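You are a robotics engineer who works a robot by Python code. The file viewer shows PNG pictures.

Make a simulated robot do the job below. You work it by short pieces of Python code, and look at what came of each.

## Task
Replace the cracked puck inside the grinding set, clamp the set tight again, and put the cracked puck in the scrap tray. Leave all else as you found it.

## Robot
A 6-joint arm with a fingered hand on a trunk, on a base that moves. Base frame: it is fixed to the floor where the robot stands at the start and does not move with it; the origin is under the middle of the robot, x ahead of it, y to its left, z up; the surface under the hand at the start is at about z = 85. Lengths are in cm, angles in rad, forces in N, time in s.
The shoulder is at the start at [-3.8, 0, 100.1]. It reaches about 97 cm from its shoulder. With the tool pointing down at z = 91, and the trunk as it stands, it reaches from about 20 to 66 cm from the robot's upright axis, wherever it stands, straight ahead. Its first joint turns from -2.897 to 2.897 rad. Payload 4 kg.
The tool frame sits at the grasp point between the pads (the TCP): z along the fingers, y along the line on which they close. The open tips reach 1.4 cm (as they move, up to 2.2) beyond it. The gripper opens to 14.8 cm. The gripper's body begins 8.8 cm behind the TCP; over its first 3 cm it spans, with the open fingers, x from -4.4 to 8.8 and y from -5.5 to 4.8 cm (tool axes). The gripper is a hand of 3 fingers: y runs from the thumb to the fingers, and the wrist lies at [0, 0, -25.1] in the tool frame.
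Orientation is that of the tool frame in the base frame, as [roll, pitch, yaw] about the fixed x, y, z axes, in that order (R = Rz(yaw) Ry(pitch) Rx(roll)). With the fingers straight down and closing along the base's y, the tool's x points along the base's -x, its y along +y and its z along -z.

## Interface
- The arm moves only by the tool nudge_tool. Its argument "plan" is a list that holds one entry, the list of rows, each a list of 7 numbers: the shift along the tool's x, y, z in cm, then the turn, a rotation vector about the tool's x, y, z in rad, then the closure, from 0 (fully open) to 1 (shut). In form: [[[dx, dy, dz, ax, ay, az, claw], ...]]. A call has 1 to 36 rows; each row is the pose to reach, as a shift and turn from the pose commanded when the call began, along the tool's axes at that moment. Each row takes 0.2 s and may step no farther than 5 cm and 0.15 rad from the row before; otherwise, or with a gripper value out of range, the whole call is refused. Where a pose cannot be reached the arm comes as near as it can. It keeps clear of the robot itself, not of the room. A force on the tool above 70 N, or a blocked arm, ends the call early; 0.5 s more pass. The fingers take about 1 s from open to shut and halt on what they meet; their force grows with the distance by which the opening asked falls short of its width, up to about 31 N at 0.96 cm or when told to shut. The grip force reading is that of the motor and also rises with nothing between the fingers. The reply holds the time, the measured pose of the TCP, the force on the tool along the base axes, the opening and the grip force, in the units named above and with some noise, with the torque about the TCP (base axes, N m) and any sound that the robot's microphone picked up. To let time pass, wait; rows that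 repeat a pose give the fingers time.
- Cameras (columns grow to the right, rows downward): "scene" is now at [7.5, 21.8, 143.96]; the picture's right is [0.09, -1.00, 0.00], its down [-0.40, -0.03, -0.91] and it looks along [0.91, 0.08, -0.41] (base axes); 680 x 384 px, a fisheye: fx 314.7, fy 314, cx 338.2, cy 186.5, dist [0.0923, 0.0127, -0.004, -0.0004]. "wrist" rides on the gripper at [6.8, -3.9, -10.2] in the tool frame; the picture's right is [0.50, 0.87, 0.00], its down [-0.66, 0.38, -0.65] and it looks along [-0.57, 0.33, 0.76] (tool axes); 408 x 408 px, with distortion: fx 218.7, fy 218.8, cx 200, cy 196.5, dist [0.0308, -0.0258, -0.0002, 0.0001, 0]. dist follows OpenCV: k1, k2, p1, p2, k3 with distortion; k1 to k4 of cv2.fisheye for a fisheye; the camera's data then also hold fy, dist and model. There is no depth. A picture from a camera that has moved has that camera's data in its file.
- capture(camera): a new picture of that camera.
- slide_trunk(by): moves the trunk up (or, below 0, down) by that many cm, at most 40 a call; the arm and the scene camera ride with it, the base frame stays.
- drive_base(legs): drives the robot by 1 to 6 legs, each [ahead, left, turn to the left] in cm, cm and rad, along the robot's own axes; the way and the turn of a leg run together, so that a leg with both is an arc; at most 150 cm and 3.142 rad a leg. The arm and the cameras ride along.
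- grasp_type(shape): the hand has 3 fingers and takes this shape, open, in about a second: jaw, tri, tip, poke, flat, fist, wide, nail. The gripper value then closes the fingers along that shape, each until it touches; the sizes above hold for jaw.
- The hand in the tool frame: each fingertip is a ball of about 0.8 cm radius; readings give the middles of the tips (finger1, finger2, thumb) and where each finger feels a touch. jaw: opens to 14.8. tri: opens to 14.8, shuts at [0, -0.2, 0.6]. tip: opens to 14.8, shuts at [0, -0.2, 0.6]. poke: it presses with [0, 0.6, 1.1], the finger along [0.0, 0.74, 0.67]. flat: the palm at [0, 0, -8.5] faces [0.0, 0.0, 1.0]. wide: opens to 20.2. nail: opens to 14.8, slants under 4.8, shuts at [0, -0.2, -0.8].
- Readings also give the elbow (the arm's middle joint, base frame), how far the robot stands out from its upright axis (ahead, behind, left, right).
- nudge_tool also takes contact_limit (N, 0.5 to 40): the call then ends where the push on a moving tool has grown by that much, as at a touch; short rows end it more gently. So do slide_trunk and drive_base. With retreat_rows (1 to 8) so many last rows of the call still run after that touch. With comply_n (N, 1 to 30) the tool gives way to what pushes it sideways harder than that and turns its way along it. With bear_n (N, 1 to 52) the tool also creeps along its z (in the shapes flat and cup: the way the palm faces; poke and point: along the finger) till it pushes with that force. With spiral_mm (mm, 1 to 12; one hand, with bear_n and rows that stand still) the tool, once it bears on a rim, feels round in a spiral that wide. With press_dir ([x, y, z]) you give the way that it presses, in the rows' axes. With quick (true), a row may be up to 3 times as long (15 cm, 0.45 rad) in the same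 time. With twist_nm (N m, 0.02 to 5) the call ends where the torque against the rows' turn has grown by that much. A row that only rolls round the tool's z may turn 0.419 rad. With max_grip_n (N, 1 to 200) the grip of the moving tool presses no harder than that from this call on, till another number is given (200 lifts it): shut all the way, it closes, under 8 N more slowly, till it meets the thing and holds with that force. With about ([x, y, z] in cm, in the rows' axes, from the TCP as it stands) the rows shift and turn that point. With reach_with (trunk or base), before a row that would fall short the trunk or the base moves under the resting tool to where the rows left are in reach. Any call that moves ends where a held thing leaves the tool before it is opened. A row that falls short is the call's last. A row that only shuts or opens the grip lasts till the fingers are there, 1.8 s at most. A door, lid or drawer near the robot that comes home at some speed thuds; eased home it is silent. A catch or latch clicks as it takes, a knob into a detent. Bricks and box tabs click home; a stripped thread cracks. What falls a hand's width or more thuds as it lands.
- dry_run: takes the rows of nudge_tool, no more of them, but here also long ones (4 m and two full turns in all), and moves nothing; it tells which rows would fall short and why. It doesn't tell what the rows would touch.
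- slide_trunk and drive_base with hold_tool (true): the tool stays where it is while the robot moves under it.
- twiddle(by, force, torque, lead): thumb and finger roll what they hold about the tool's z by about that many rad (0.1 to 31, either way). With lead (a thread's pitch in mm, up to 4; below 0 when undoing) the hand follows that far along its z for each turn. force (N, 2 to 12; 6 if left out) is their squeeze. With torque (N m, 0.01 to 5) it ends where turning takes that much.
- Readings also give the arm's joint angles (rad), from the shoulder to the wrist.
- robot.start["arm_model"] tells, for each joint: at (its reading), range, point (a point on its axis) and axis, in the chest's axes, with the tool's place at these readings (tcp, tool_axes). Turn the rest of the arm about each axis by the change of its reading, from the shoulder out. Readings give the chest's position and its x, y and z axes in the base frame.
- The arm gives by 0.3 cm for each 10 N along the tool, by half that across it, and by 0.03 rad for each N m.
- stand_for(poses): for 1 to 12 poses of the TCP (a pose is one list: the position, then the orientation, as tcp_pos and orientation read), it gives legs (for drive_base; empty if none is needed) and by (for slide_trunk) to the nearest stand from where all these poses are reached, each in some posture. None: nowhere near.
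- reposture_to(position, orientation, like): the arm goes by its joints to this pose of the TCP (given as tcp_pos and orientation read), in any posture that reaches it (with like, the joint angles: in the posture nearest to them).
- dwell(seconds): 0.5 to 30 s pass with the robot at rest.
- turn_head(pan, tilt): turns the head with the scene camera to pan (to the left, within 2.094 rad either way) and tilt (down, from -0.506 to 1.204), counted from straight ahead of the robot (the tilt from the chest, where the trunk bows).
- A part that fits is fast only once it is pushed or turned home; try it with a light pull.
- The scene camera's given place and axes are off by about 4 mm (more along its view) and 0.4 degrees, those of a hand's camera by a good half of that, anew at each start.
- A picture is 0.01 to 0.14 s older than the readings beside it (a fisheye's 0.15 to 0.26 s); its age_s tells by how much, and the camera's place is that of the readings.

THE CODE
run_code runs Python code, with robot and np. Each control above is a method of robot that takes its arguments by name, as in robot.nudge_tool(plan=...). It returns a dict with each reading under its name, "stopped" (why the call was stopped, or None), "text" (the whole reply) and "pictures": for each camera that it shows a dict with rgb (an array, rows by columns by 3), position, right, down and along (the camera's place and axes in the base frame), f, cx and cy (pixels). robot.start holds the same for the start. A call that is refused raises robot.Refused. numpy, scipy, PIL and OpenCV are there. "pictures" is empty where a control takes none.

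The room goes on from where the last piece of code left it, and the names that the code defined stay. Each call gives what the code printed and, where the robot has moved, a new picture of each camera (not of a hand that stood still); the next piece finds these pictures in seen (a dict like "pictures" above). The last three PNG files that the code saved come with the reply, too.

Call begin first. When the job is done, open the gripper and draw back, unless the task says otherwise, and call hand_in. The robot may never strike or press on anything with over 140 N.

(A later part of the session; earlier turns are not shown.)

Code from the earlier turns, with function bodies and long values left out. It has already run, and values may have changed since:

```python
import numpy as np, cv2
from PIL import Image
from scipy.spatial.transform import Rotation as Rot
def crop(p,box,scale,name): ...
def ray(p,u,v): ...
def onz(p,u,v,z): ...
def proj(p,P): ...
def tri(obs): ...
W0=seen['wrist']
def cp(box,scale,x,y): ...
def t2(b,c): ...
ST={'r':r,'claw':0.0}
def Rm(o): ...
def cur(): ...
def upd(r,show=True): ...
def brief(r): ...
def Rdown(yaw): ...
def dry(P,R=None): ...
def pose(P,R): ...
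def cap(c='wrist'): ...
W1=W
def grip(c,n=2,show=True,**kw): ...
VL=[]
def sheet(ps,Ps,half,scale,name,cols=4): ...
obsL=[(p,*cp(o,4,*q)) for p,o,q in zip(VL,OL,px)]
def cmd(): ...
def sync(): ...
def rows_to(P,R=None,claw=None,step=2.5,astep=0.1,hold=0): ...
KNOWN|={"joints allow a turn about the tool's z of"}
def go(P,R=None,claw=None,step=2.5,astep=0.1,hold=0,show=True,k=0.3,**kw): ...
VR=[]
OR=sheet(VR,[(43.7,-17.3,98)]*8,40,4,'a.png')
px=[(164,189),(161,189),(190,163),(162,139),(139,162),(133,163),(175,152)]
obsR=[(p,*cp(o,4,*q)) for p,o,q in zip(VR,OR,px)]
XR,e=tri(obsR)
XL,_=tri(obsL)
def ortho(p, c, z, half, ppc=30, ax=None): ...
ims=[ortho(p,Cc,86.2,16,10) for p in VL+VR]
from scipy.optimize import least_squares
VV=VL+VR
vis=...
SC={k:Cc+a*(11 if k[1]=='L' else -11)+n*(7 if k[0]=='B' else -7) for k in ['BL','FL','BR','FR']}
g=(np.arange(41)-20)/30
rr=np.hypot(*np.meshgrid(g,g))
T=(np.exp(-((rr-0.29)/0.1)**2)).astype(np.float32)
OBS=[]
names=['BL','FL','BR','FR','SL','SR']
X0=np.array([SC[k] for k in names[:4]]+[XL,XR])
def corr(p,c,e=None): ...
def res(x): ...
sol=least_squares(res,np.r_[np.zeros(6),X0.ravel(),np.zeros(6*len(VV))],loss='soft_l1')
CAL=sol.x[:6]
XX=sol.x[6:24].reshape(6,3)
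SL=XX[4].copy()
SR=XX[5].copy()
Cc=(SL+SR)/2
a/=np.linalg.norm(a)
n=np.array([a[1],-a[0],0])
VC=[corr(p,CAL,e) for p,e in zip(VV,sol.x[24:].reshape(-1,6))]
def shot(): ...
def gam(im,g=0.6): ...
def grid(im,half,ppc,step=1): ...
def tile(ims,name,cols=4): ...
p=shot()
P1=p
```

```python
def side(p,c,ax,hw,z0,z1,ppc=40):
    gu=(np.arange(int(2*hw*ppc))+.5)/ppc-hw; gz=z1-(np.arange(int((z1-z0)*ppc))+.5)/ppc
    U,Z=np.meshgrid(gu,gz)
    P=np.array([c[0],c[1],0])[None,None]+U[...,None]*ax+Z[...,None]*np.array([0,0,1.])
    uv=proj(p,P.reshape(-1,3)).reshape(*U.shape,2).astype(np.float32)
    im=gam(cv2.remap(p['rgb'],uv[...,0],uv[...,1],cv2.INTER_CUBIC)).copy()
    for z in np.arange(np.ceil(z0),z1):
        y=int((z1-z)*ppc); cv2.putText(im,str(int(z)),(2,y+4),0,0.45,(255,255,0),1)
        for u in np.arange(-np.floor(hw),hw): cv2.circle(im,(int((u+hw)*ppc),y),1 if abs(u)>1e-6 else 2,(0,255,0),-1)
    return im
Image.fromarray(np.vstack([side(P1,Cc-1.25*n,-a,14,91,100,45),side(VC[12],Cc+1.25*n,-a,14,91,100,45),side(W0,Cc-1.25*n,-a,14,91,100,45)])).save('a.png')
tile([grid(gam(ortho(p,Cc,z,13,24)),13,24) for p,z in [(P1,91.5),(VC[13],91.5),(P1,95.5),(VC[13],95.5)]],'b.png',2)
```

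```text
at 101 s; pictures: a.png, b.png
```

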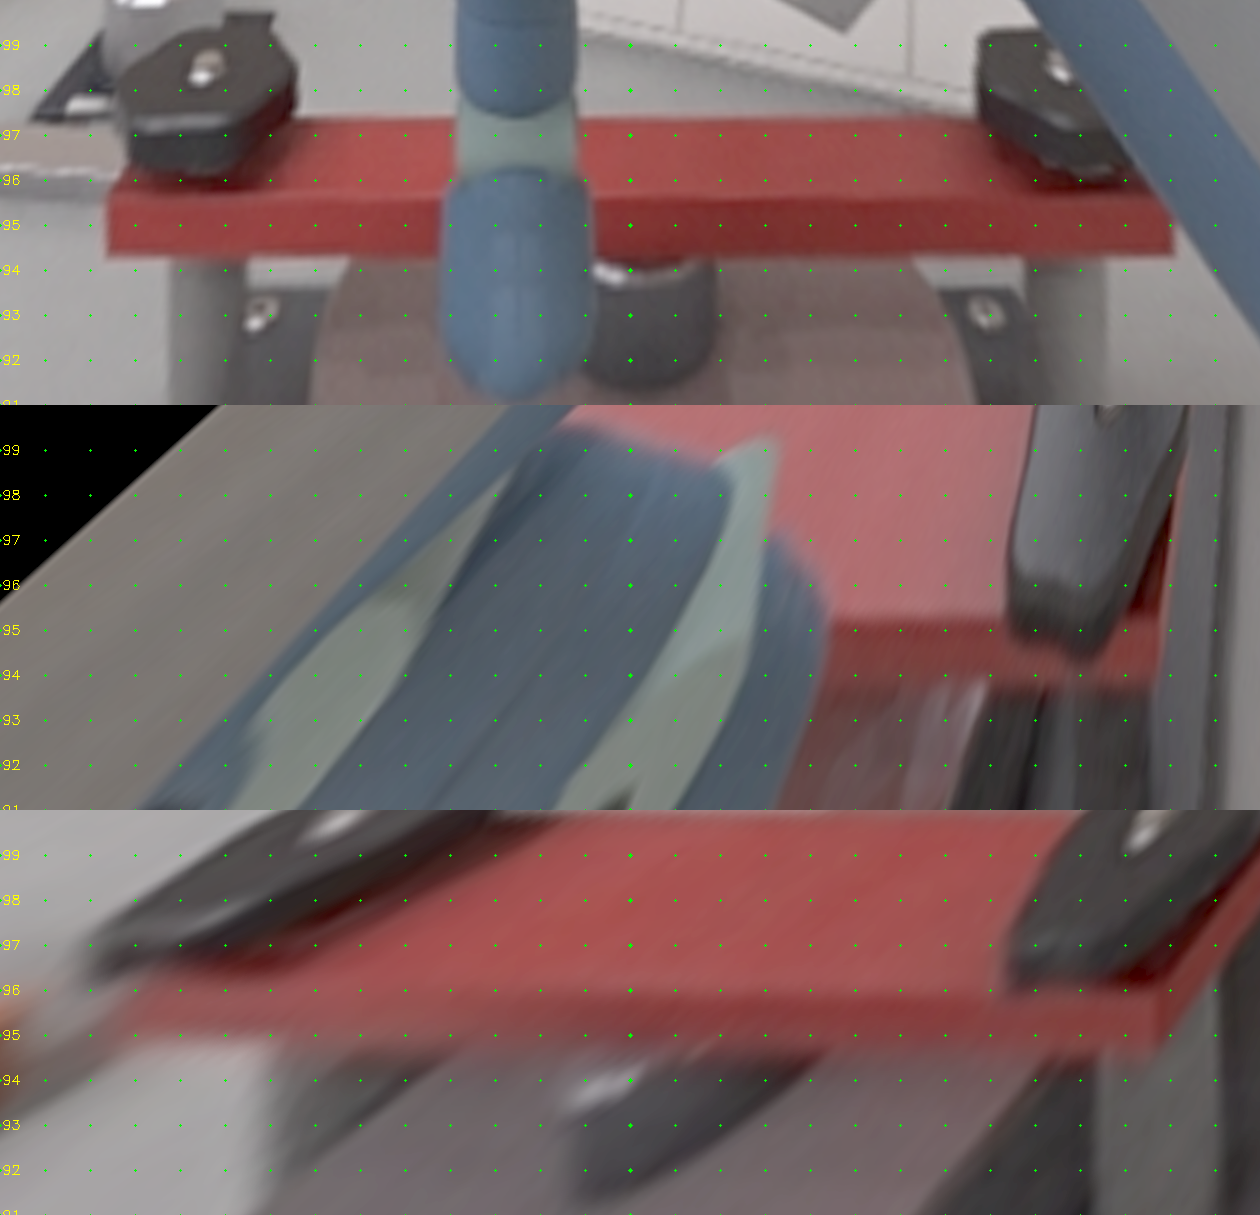

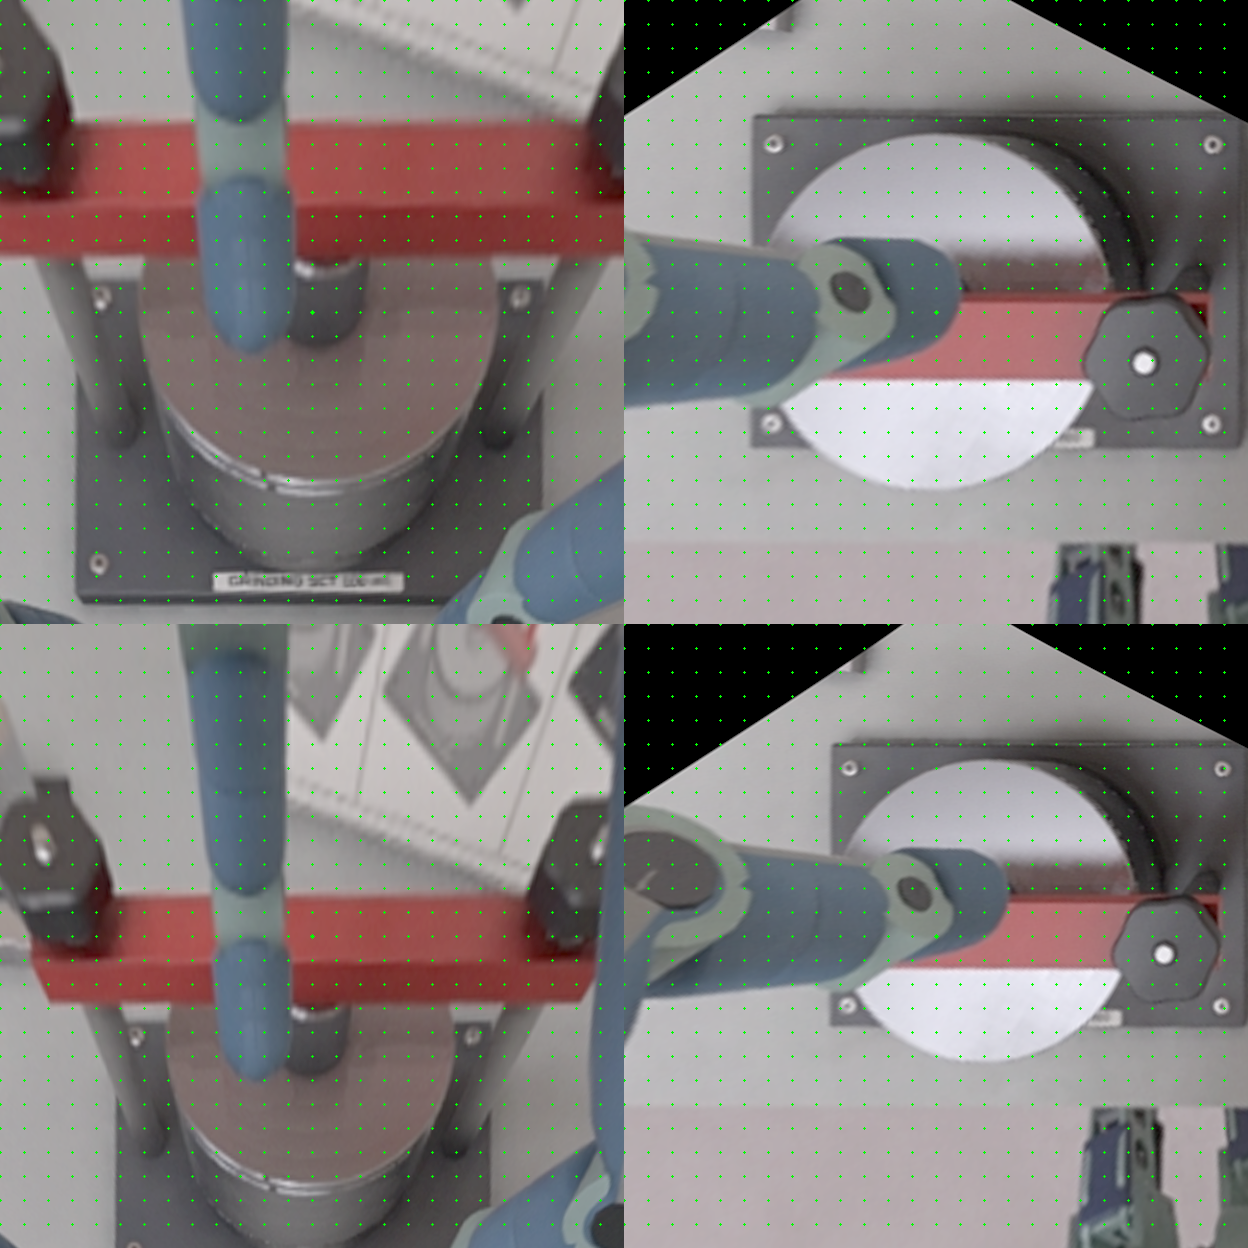

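```python
def cw(w): return float(np.clip(1-w/14.8,0,1))
BA=np.degrees(np.arctan2(a[1],a[0]))
def Rd(deg): return Rdown(np.radians(deg))
def at(P,z): return np.array([P[0],P[1],z],float)
def turn_to(P,y0,y1,**kw):
    # large yaw changes in pieces under 180 deg
    m=int(np.ceil(abs(y1-y0)/150)) or 1
    p0=cmd()[0]
    for i in range(m): r=go(p0+(np.array(P)-p0)*(i+1)/m,Rd(y0+(y1-y0)*(i+1)/m),astep=0.14,show=(i==m-1),**kw)
    return r
go((38,0,105),claw=cw(5.6))
go(at(SL,105))
Y=BA-90-120
turn_to(at(SL,103),40,Y)
go(at(SL,100),hold=2)
go(at(SL,97.45),step=0.7,hold=2,contact_limit=5)
print(ST['r']['text'])
p=shot(); crop(p,(100,90,300,290),5,'a.png')
```

```text
t 102.6 pos [37.92, -0.02, 104.89] ori [3.138, -0.002, 2.268] F [0.4, 0.1, -0.8] T [0.0, -0.03, 0.01] w 5.28 gf 0.0  
t 104.3 pos [51.85, 1.31, 104.97] ori [-3.141, 0.004, 2.267] F [-0.1, -0.2, 0.5] T [0.02, -0.01, 0.0] w 5.58 gf 0.1  
t 109.8 pos [51.8, 1.3, 102.95] ori [-3.139, 0.001, -0.931] F [0.0, -0.3, 0.7] T [0.02, 0.01, -0.01] w 5.58 gf 0.0  
t 110.6 pos [51.98, 1.5, 100.04] ori [-3.14, 0.002, -0.927] F [0.3, -0.2, 0.4] T [0.01, -0.02, -0.02] w 5.58 gf 0.1  {'mean force': [0.05, -0.08, 0.04]}
t 112.2 pos [51.86, 1.33, 97.54] ori [-3.14, 0.0, -0.927] F [-0.4, 0.2, 1.3] T [-0.03, 0.0, 0.03] w 5.61 gf 0.0  {'mean force': [0.42, 0.58, 1.7], 'touch': [[2.82, 2.23, 1.49], None, None]}
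time_s: 112.2
tcp_pos: [51.86, 1.33, 97.54]
orientation: [-3.14, 0.0, -0.927]
ft_force: [-0.4, 0.2, 1.3]
mean force: [0.42, 0.58, 1.7]
wrist_torque: [-0.03, 0.0, 0.03]
grip_width: 5.61
grip_force: 0.0
shape: tip
fingertips: [[3.13, 1.83, 0.61], [-3.15, 1.86, 0.57], [-0.01, -3.62, 0.55]]
touch: [[2.82, 2.23, 1.49], -, -]
joint angles: [0.066, 0.227, 0.0, 2.086, 0.014, 0.7, 2.423]
elbow: [26.84, 3.42, 146.48]
joints allow a turn about the tool's z of: [0.524, -5.411]
trunk travel left (down, up): [-27.7, 4.0]
robot x, y, heading: [12.76, 4.16, -0.002]
stands out: [49.5, 27.6, 35.5, 26.0]
chest position: [7.32, 3.94, 113.23]
chest axes: [[0.9916, 0.0015, -0.1296], [-0.0015, 1.0, 0.0], [0.1296, 0.0002, 0.9916]]
head pan, tilt: [-0.6, 0.948]
at 112 s; pictures: scene, wrist, a.png
```

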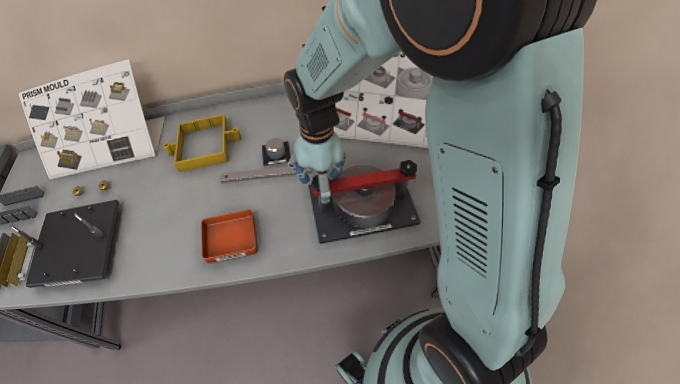

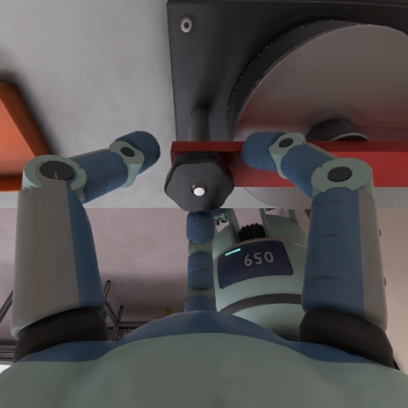

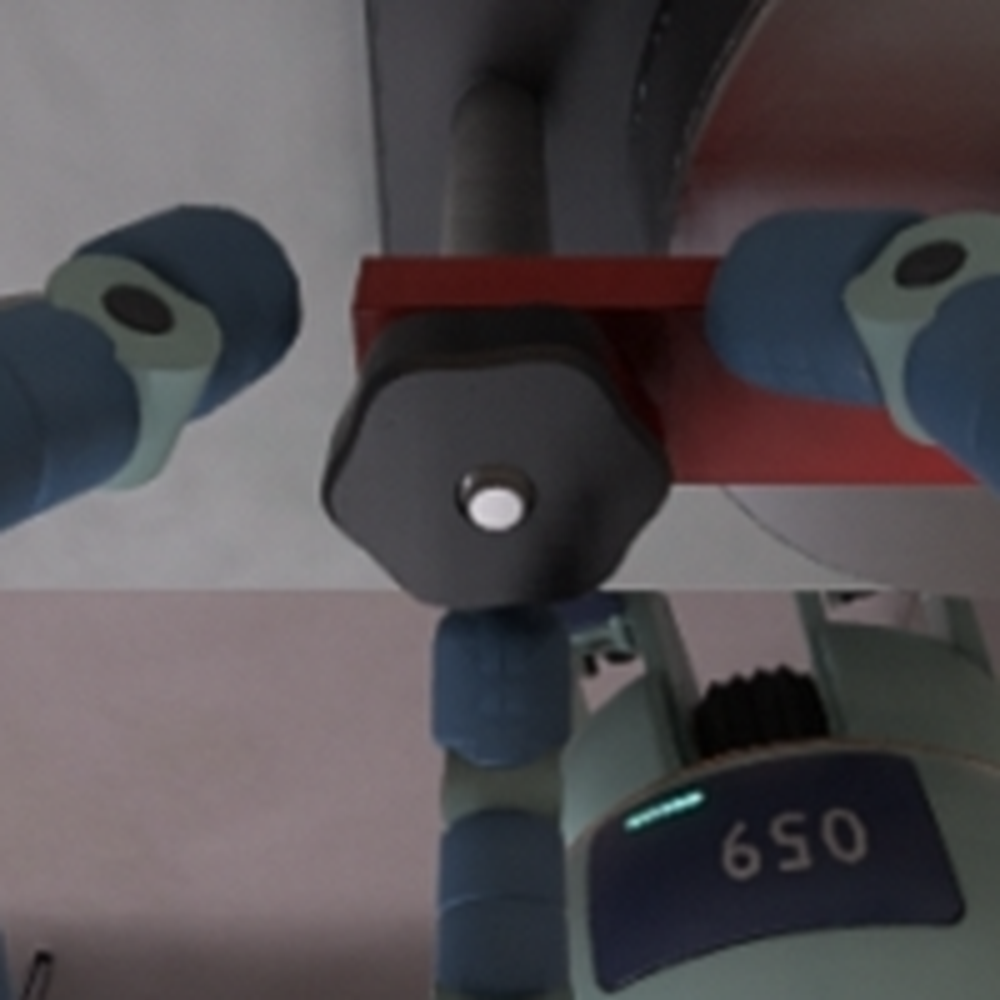

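```python
P2=p
print(proj(P2,SL),cp((100,90),5,495,508))
o,d=ray(P2,*cp((100,90),5,495,508)); t=((SL-o)[:2]@d[:2])/(d[:2]@d[:2]); print(o+t*d)
# bar's near top edge and far top edge
for z in [95.4,95.7,96.0]:
    print(z,[(round((onz(P2,*cp((100,90),5,*q),z)-SL)@n,2),round((onz(P2,*cp((100,90),5,*q),z)-SL)@a,2)) for q in [(358,308),(700,307),(700,484)]])
tp,tR=P2['tcp']
im=np.array(Image.fromarray(P2['rgb']).crop((100,90,300,290)).resize((1000,1000),Image.LANCZOS))
for f in ST['r']['fingertips']:
    c=tp+tR@np.array(f); uv=proj(P2,c)[0]; dist=np.linalg.norm(c-P2['position'])
    cv2.circle(im,(int((uv[0]+.5-100)*5),int((uv[1]+.5-90)*5)),int(0.8/dist*218.7*5),(0,255,0),1)
Image.fromarray(im).save('a.png')
go(at(SL,97.8),hold=2)
```

```text
[[197.782 189.685]] (198.5, 191.1)
[51.879  1.343 97.891]
95.4 [(np.float64(1.22), np.float64(1.69)), (np.float64(1.22), np.float64(-2.62)), (np.float64(-1.6), np.float64(-2.96))]
95.7 [(np.float64(1.38), np.float64(1.64)), (np.float64(1.39), np.float64(-2.56)), (np.float64(-1.37), np.float64(-2.89))]
96.0 [(np.float64(1.55), np.float64(1.6)), (np.float64(1.56), np.float64(-2.5)), (np.float64(-1.13), np.float64(-2.82))]
t 112.9 pos [52.11, 1.16, 97.9] ori [3.141, 0.0, -0.917] F [-0.2, -0.2, 0.4] T [0.02, 0.0, 0.02] w 5.62 gf 0.0  {'mean force': [-0.04, -0.05, -0.45]}
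at 113 s; pictures: scene, wrist, a.png
```

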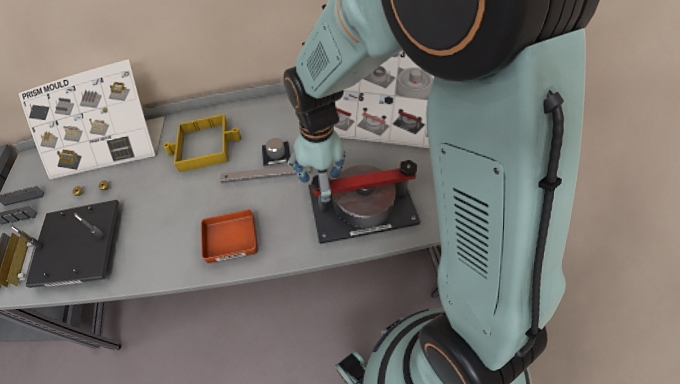

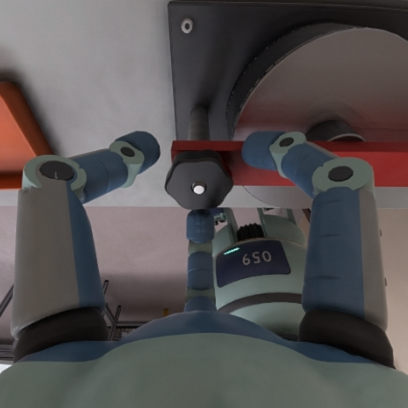

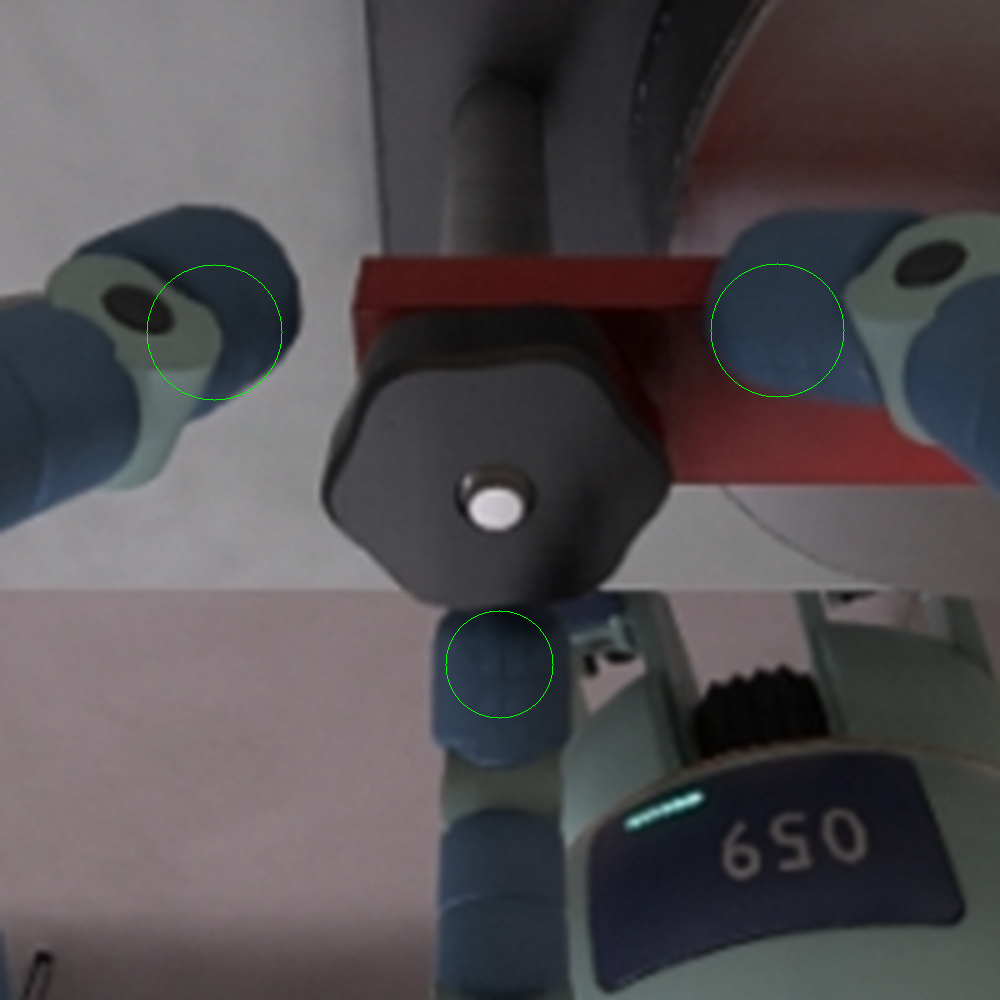

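```python
def fine(P,R=None,tol=0.07,atol=0.006,it=5,show=True):
    P=np.array(P,float)
    if R is None: R=ST['Rt']
    ST['Rt']=R
    for i in range(it):
        pm,Rme=cur(); e=P-pm; w=Rot.from_matrix(Rme.T@R).as_rotvec()
        if np.linalg.norm(e)<tol and np.linalg.norm(w)<atol: break
        assert np.linalg.norm(e)<1.5
        row=[*map(float,Rme.T@e*0.85),*map(float,w*0.85),float(ST['claw'])]
        r=upd(robot.nudge_tool(plan=[[row]*2]),False)
        print('  fine',np.round(P-cur()[0],2))
    ST['cmd']=(P.copy(),R.copy())
    if show: brief(ST['r'])
fine(at(SL,97.85))
r=grip(cw(3.4),n=3); print(r['fingertips'])
r=grip(1,n=3); print(r['fingertips'])
p=shot(); crop(p,(100,90,300,290),5,'a.png')
```

```text
fine [ 0.29 -0.06  0.16]
  fine [-0.12 -0.08 -0.05]
  fine [ 0.06  0.07 -0.03]
  fine [-0.09 -0.17  0.  ]
  fine [-0.03  0.1   0.13]
t 115.6 pos [51.93, 1.28, 97.72] ori [3.141, 0.0, -0.926] F [-0.9, 0.1, 0.4] T [-0.01, -0.01, 0.02] w 5.62 gf 0.1  
t 117.3 pos [51.85, 1.38, 97.78] ori [3.141, 0.0, -0.926] F [0.9, 2.8, 0.8] T [0.02, 0.01, -0.02] w 3.99 gf 18.9  {'mean force': [0.18, 1.04, -0.18], 'touch': [[1.73, 0.88, 0.4], [-1.65, 0.99, 0.48], [-0.06, -2.14, 0.53]]}
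[[2.1, 1.13, 0.4], [-2.29, 1.15, 0.61], [-0.04, -2.62, 0.5]]
t 118.1 pos [51.86, 1.38, 97.76] ori [3.141, 0.0, -0.926] F [1.7, 2.5, 0.2] T [0.02, 0.02, -0.03] w 3.92 gf 30.7  {'mean force': [1.19, 1.87, -0.06], 'touch': [[1.67, 0.92, 0.4], [-1.76, 1.05, 0.45], [-0.09, -2.11, 0.49]]}
[[1.95, 1.15, 0.42], [-2.2, 1.22, 0.43], [-0.02, -2.53, 0.5]]
at 118 s; pictures: scene, wrist, a.png
```

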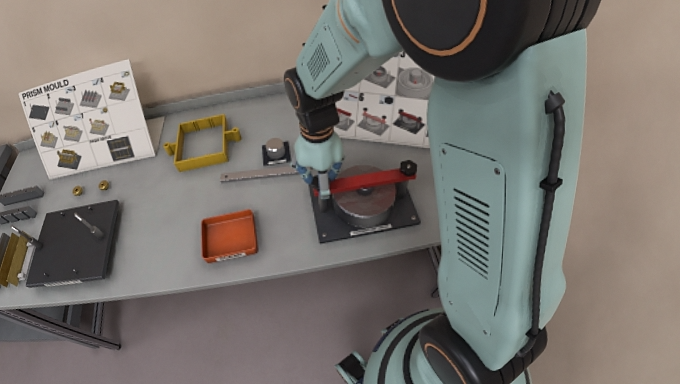

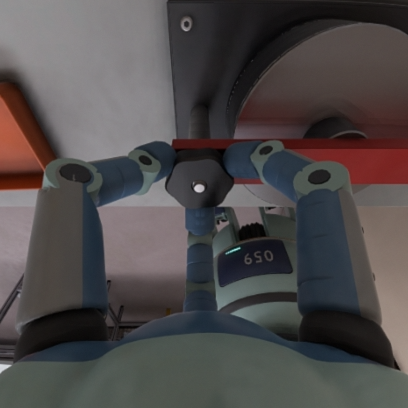

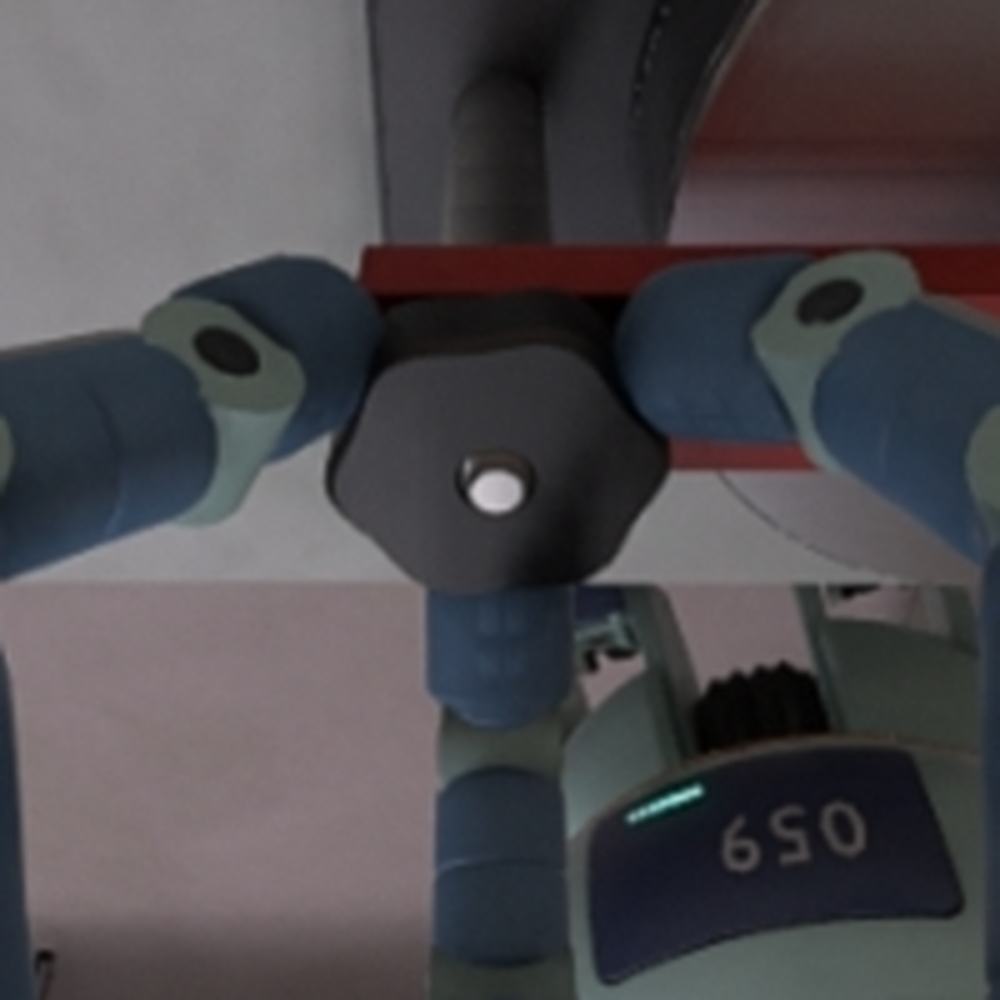

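```python
def rel(d=(0,0,0),w=(0,0,0),n=1,hold=0,claw=None,show=True,**kw):
    if claw is None: claw=ST['claw']
    d=np.array(d,float);w=np.array(w,float)
    rows=[[*map(float,d*(i+1)/n),*map(float,w*(i+1)/n),float(claw)] for i in range(n)]
    r=robot.nudge_tool(plan=[rows+[rows[-1]]*hold],**kw); ST['claw']=claw; upd(r,show)
    p0,R0=cmd(); ST['cmd']=(p0+R0@d,R0@Rot.from_rotvec(w).as_matrix())
    if r['stopped'] or 'bear_n' in kw or 'comply_n' in kw or any('reach' in kk for kk in r): sync()
    ST['Rt']=ST['cmd'][1]
    return r
def yawdeg():
    R=cur()[1]; return np.degrees(np.arctan2(R[1,1],R[0,1]))
for i in range(8):
    r=rel(w=(0,0,-0.05),n=1,show=False); print(round(yawdeg(),1),r['wrist_torque'],r['ft_force'],r['tcp_pos'],r['stopped'],r.get('sound'))
p=shot(); crop(p,(100,90,300,290),5,'a.png')
```

```text
-140.1 [-0.01, 0.01, -0.02] [1.2, 2.0, -0.5] [51.86, 1.38, 97.79] None None
-137.3 [0.0, 0.02, -0.03] [1.2, 2.9, -0.3] [51.86, 1.37, 97.79] None None
-134.4 [0.0, -0.06, -0.01] [0.5, 2.2, 0.4] [51.87, 1.38, 97.77] None None
-131.9 [0.0, 0.03, -0.04] [0.2, 0.4, -2.7] [51.88, 1.38, 97.79] None None
-128.8 [0.05, -0.05, -0.03] [0.8, 1.7, -1.5] [51.88, 1.37, 97.79] None None
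-126.0 [0.03, -0.02, -0.03] [1.1, 2.3, -2.3] [51.88, 1.37, 97.79] None None
-123.0 [0.04, -0.01, -0.05] [1.2, 3.6, -2.3] [51.88, 1.37, 97.79] None None
-120.1 [0.03, -0.01, -0.05] [-0.8, 2.4, 0.3] [51.89, 1.37, 97.8] None None
at 122 s; pictures: scene, wrist, a.png
```

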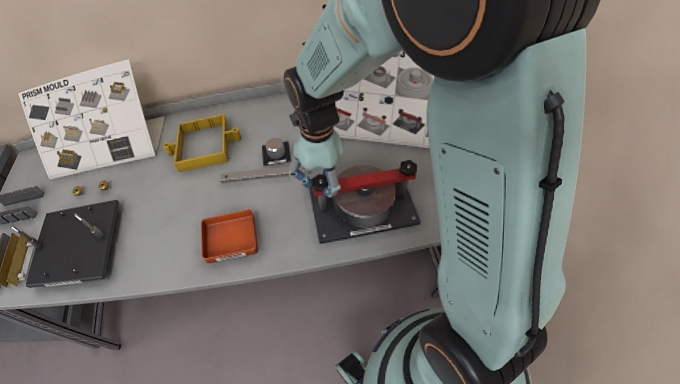

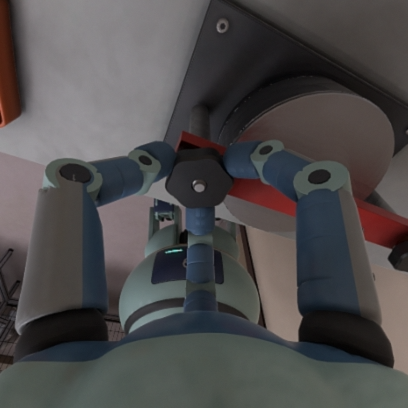

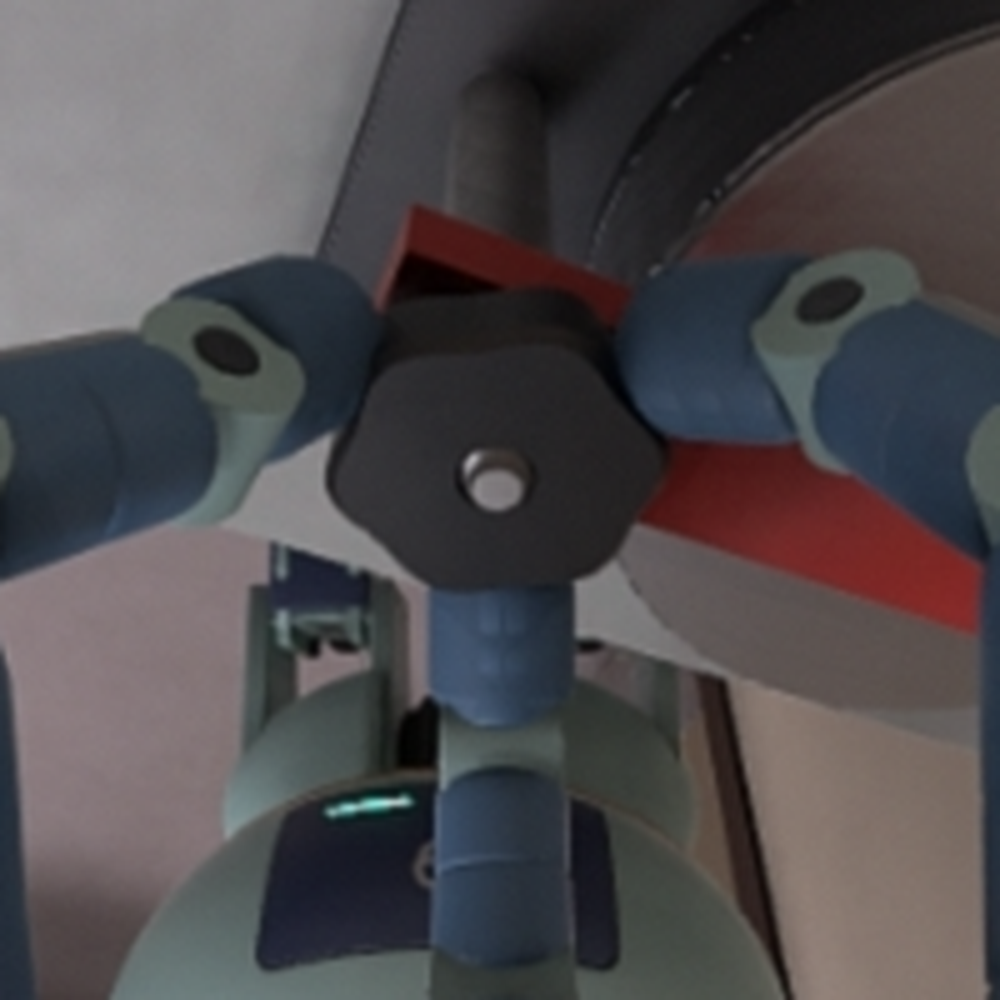

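```python
tot=0.4
for i in range(6):
    dth=(np.radians(300)-0.4)/6
    r=rel(w=(0,0,-dth),n=4,hold=2,show=False,twist_nm=0.5); print(round(yawdeg(),1),r['wrist_torque'],r['mean force'],r['tcp_pos'],r['stopped'],r.get('touch'))
p=shot(); crop(p,(100,90,300,290),5,'a.png')
```

```text
-74.0 [0.03, -0.05, -0.02] [0.86, 2.78, -0.32] [51.82, 1.37, 97.74] None [[1.69, 0.83, 0.46], [-1.74, 1.05, 0.4], [-0.03, -2.09, 0.5]]
-27.7 [0.02, 0.01, -0.07] [2.55, 3.69, -0.36] [52.07, 1.48, 97.78] None [[1.72, 0.85, 0.42], [-1.69, 1.0, 0.43], [-0.1, -2.03, 0.47]]
18.5 [0.04, -0.04, -0.06] [1.83, 6.45, -2.02] [51.97, 1.52, 97.87] None [[1.7, 0.93, 0.37], [-1.73, 0.93, 0.38], [-0.08, -2.13, 0.4]]
64.6 [0.09, -0.02, -0.07] [1.45, 5.51, 0.06] [51.93, 1.46, 97.93] None [[1.73, 0.93, 0.39], [-1.65, 1.03, 0.44], [-0.1, -1.96, 0.42]]
110.7 [0.03, 0.03, -0.06] [-1.72, 4.56, 0.32] [51.89, 1.44, 97.95] None [[1.81, 0.85, 0.37], [-1.68, 1.0, 0.36], [-0.11, -2.03, 0.52]]
156.8 [0.04, 0.04, -0.02] [-1.27, 4.22, 0.17] [51.87, 1.43, 97.75] None [[1.68, 0.95, 0.41], [-1.7, 1.04, 0.35], [-0.08, -2.03, 0.4]]
at 130 s; pictures: scene, wrist, a.png
```

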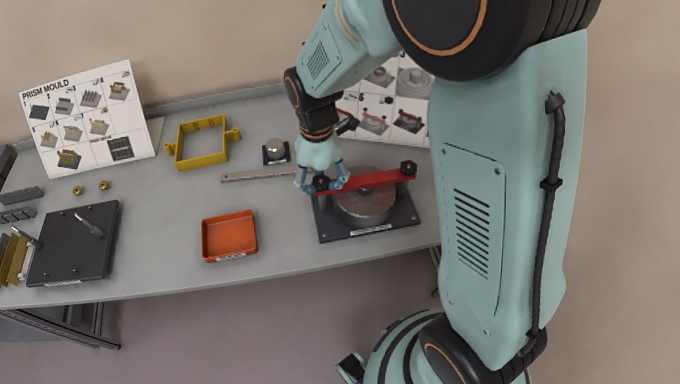

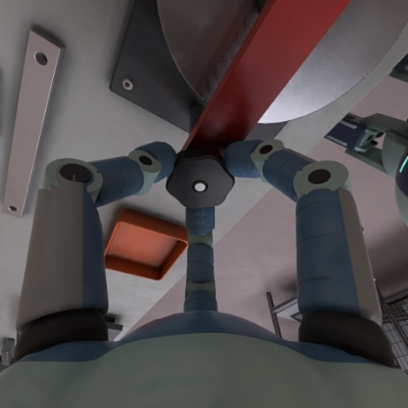

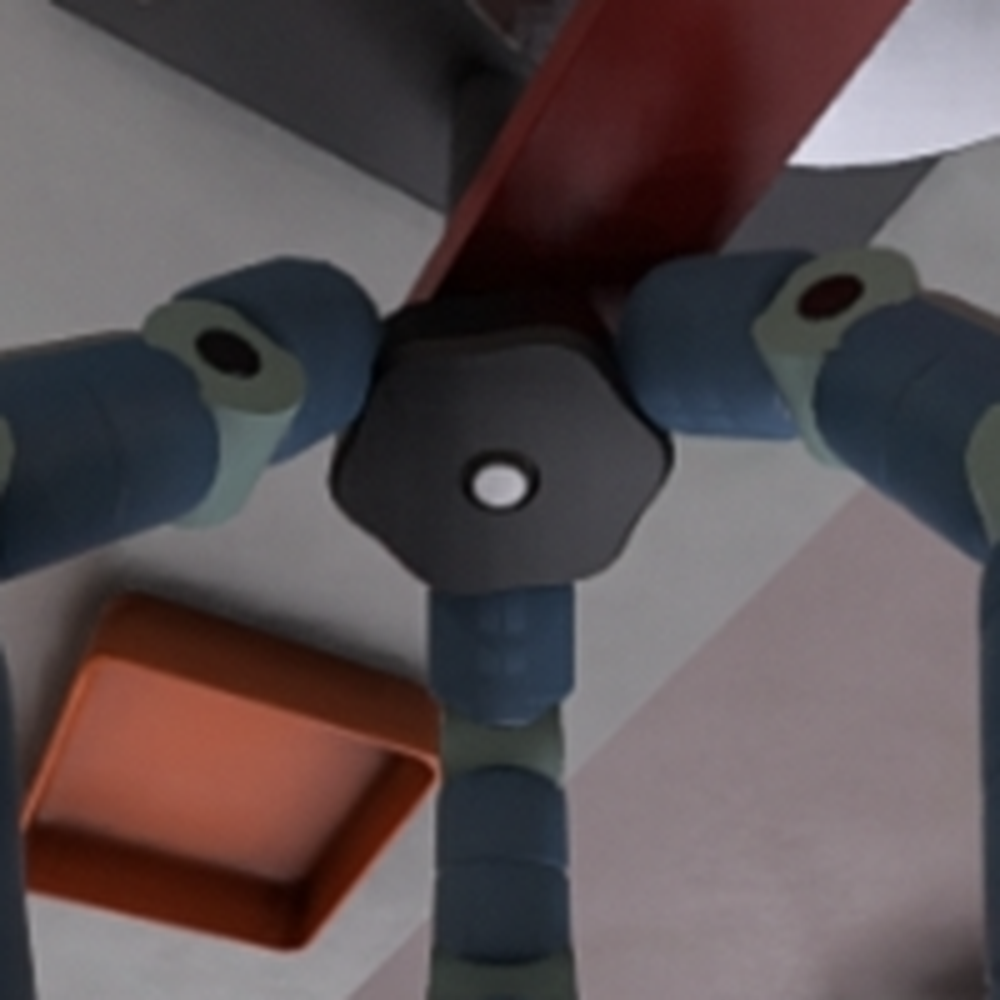

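```python
for i in range(3):
    r=rel(d=(0,0,-0.12),n=1,hold=2,contact_limit=8)
    if r['mean force'][2]<-5 or r['stopped']: break
p=shot(); crop(p,(100,90,300,290),5,'a.png')
```

```text
t 131.0 pos [51.86, 1.43, 97.77] ori [3.137, 0.002, -1.976] F [-0.6, 5.4, -0.9] T [0.05, 0.01, -0.05] w 3.92 gf 30.9  {'mean force': [-1.27, 4.79, -2.28], 'touch': [[1.74, 0.92, 0.33], [-1.74, 1.02, 0.49], [-0.16, -2.02, 0.43]]}
t 131.8 pos [51.86, 1.43, 97.77] ori [3.137, 0.002, -1.976] F [-0.6, 4.5, -2.1] T [-0.01, -0.05, -0.02] w 3.92 gf 30.9  {'mean force': [-1.26, 4.54, -1.87], 'touch': [[1.71, 0.9, 0.37], [-1.72, 0.97, 0.55], [-0.09, -1.93, 0.39]]}
t 132.6 pos [51.98, 1.43, 97.8] ori [3.135, -0.001, -1.975] F [-1.4, 2.7, -6.9] T [-0.02, 0.03, -0.02] w 3.92 gf 31.1  {'mean force': [-2.41, 2.61, -7.06], 'touch': [[1.82, 0.87, 0.41], [-1.7, 1.12, 0.51], [-0.01, -1.98, 0.36]]}
at 133 s; pictures: scene, wrist, a.png
```

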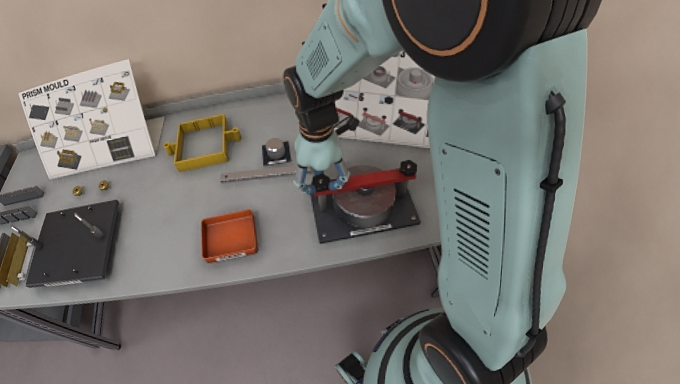

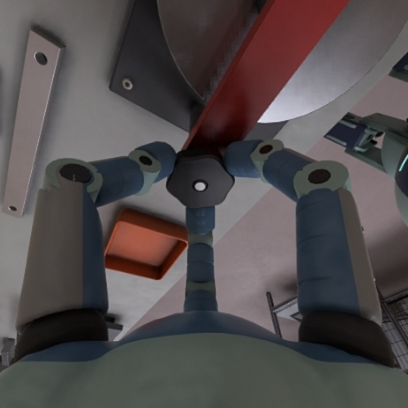

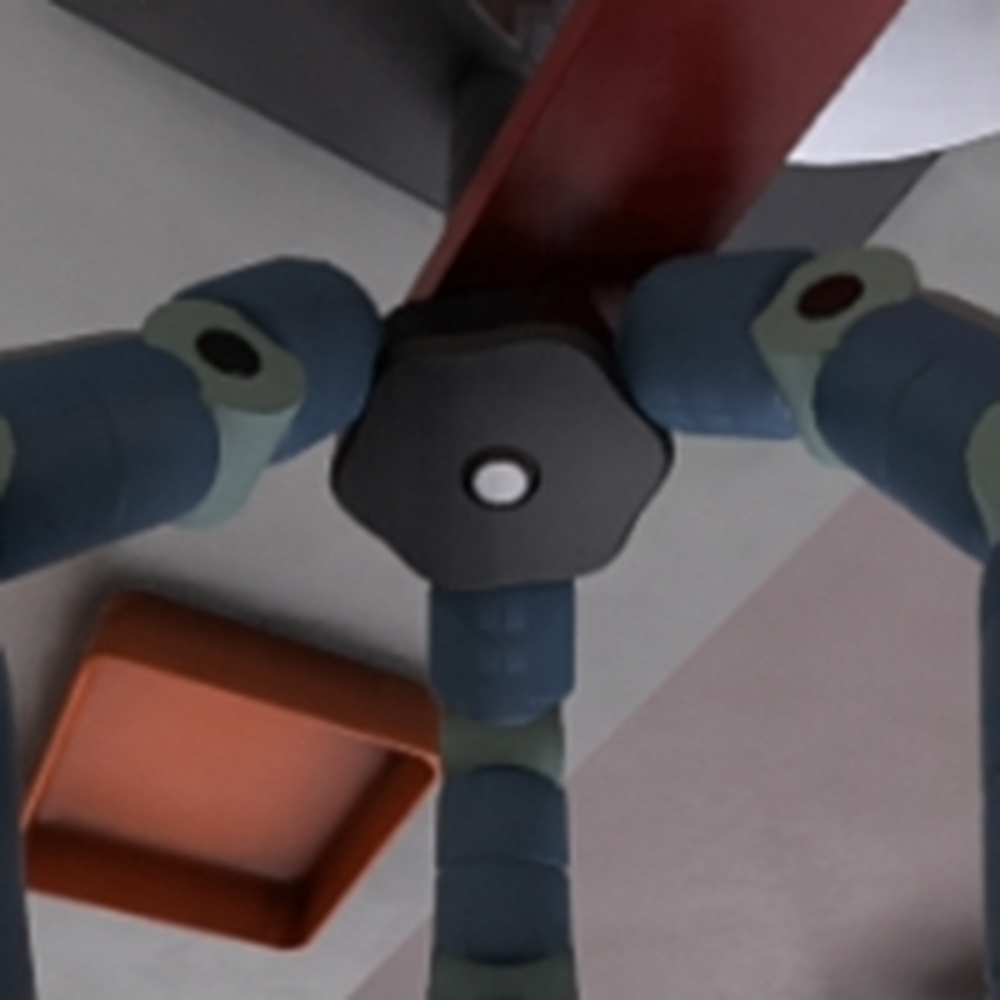

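```python
def spin(deg,dz=0,astep=0.3,hold=1,**kw):
    # deg>0: anticlockwise from above; dz>0: up
    m=int(np.ceil(abs(np.radians(deg))/astep))
    return rel(d=(0,0,-dz),w=(0,0,-np.radians(deg)),n=m,hold=hold,show=False,**kw)
def pulltest():
    z0=cur()[0][2]; tot=0
    for i in range(5):
        r=rel(d=(0,0,-0.2),n=1,hold=2,show=False,contact_limit=8); tot+=0.2
        f=r.get('mean force',r['ft_force'])[2]
        if f<-4 or r['stopped']: return False,f,cur()[0][2]
    return True,f,cur()[0][2]
def unstroke(S,z,Y0,dz):
    # hand at end of a stroke (yaw Y0+300) -> open, turn back, grip, turn
    grip(cw(5.2),show=False)
    go(at(S,z+0.1),Rd(Y0+300),show=False)
    spin(-300,astep=0.4)
    go(at(S,z),Rd(Y0),hold=1,show=False)
    r=grip(1,n=2,show=False); zg=r['tcp_pos'][2]; t=r.get('touch')
    r=spin(300,dz=dz,hold=2,twist_nm=0.6)
    print('grip z',zg,'w',r['grip_width'],'end',r['tcp_pos'],r.get('mean force'),r['wrist_torque'],r['stopped'],[k for k in r if k not in KNOWN])
    res=pulltest(); print('  pull',res); return res[0]
rel(d=(0,0,0.3),show=False)
Y0=BA-210; zL=97.95; nL=1; PICS=[]
for i in range(3):
    free=unstroke(SL,zL,Y0,0.11); zL+=0.11; nL+=1
    PICS.append(shot())
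    if free: break
tile([gam(np.array(Image.fromarray(p['rgb']).crop((150,125,250,225)).resize((400,400),Image.LANCZOS))) for p in PICS],'a.png',3)
```

```text
grip z 97.91 w 3.72 end [51.91, 1.46, 98.0] [-0.15, 1.11, -2.34] [0.01, 0.07, -0.06] None ['mean force', 'touch']
  pull (False, -5.34, np.float64(98.02))
grip z 98.14 w 3.59 end [51.83, 1.48, 98.13] [-0.7, -0.35, 0.04] [-0.01, 0.01, -0.04] None ['mean force', 'touch']
  pull (False, -9.46, np.float64(98.2))
grip z 98.16 w 3.75 end [51.91, 1.44, 98.26] [0.15, 0.27, -0.16] [0.01, 0.04, 0.0] None ['mean force', 'touch']
  pull (True, -0.46, np.float64(99.24))
at 175 s; pictures: scene, wrist, a.png
```

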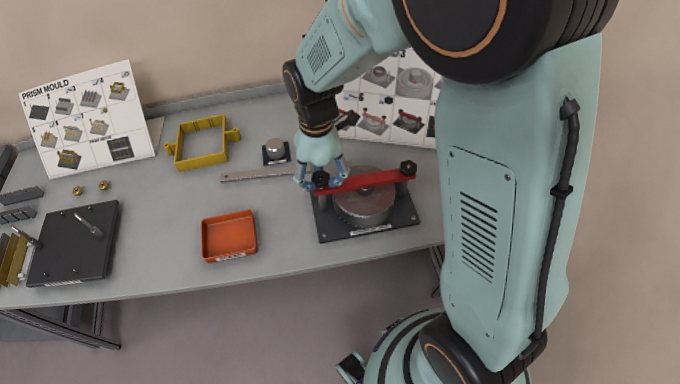

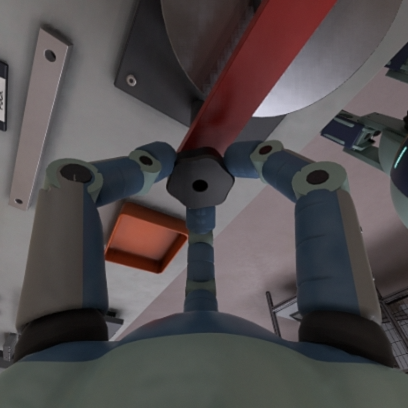

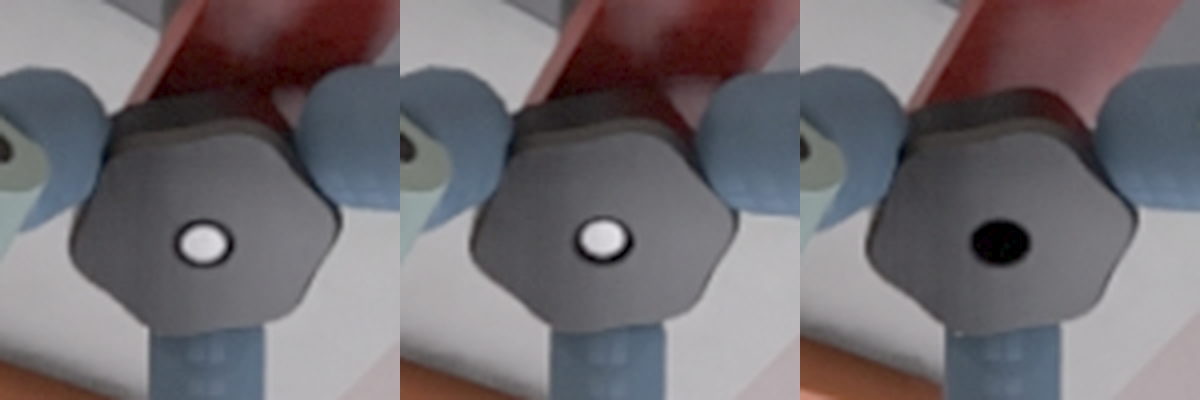

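```python
KL_inhand=PICS[-1]
go(at(SL,102.5),Rd(Y0+300),step=0.8,hold=2,contact_limit=8)
def T(aa,nn,z): return at(Cc+aa*a+nn*n,z)
go(at(SL,106),Rd(Y0+240),hold=2,astep=0.14)
S=cap('scene')
im=grid(ortho(S,T(5,8,85),85,50,12),50,12,5); Image.fromarray(im).save('a.png')
crop(S,(270,110,430,250),6,'b.png')
```

```text
t 177.2 pos [51.79, 1.4, 102.5] ori [3.139, 0.0, -1.973] F [0.4, 0.2, -0.4] T [0.01, 0.01, 0.04] w 3.75 gf 31.3  {'mean force': [-0.15, -0.34, -0.76], 'touch': [[1.63, 0.87, 0.52], [-1.72, 1.01, 0.5], [0.01, -1.95, 0.47]]}
t 179.3 pos [51.99, 1.45, 105.98] ori [-3.138, -0.002, -3.018] F [-1.1, -0.1, -0.2] T [0.0, 0.01, 0.0] w 3.75 gf 31.2  {'mean force': [-0.21, -0.18, -0.29], 'touch': [[1.78, 0.85, 0.5], [-1.68, 1.07, 0.49], [-0.02, -2.02, 0.49]]}
at 179 s; pictures: scene, wrist, a.png, b.png
```

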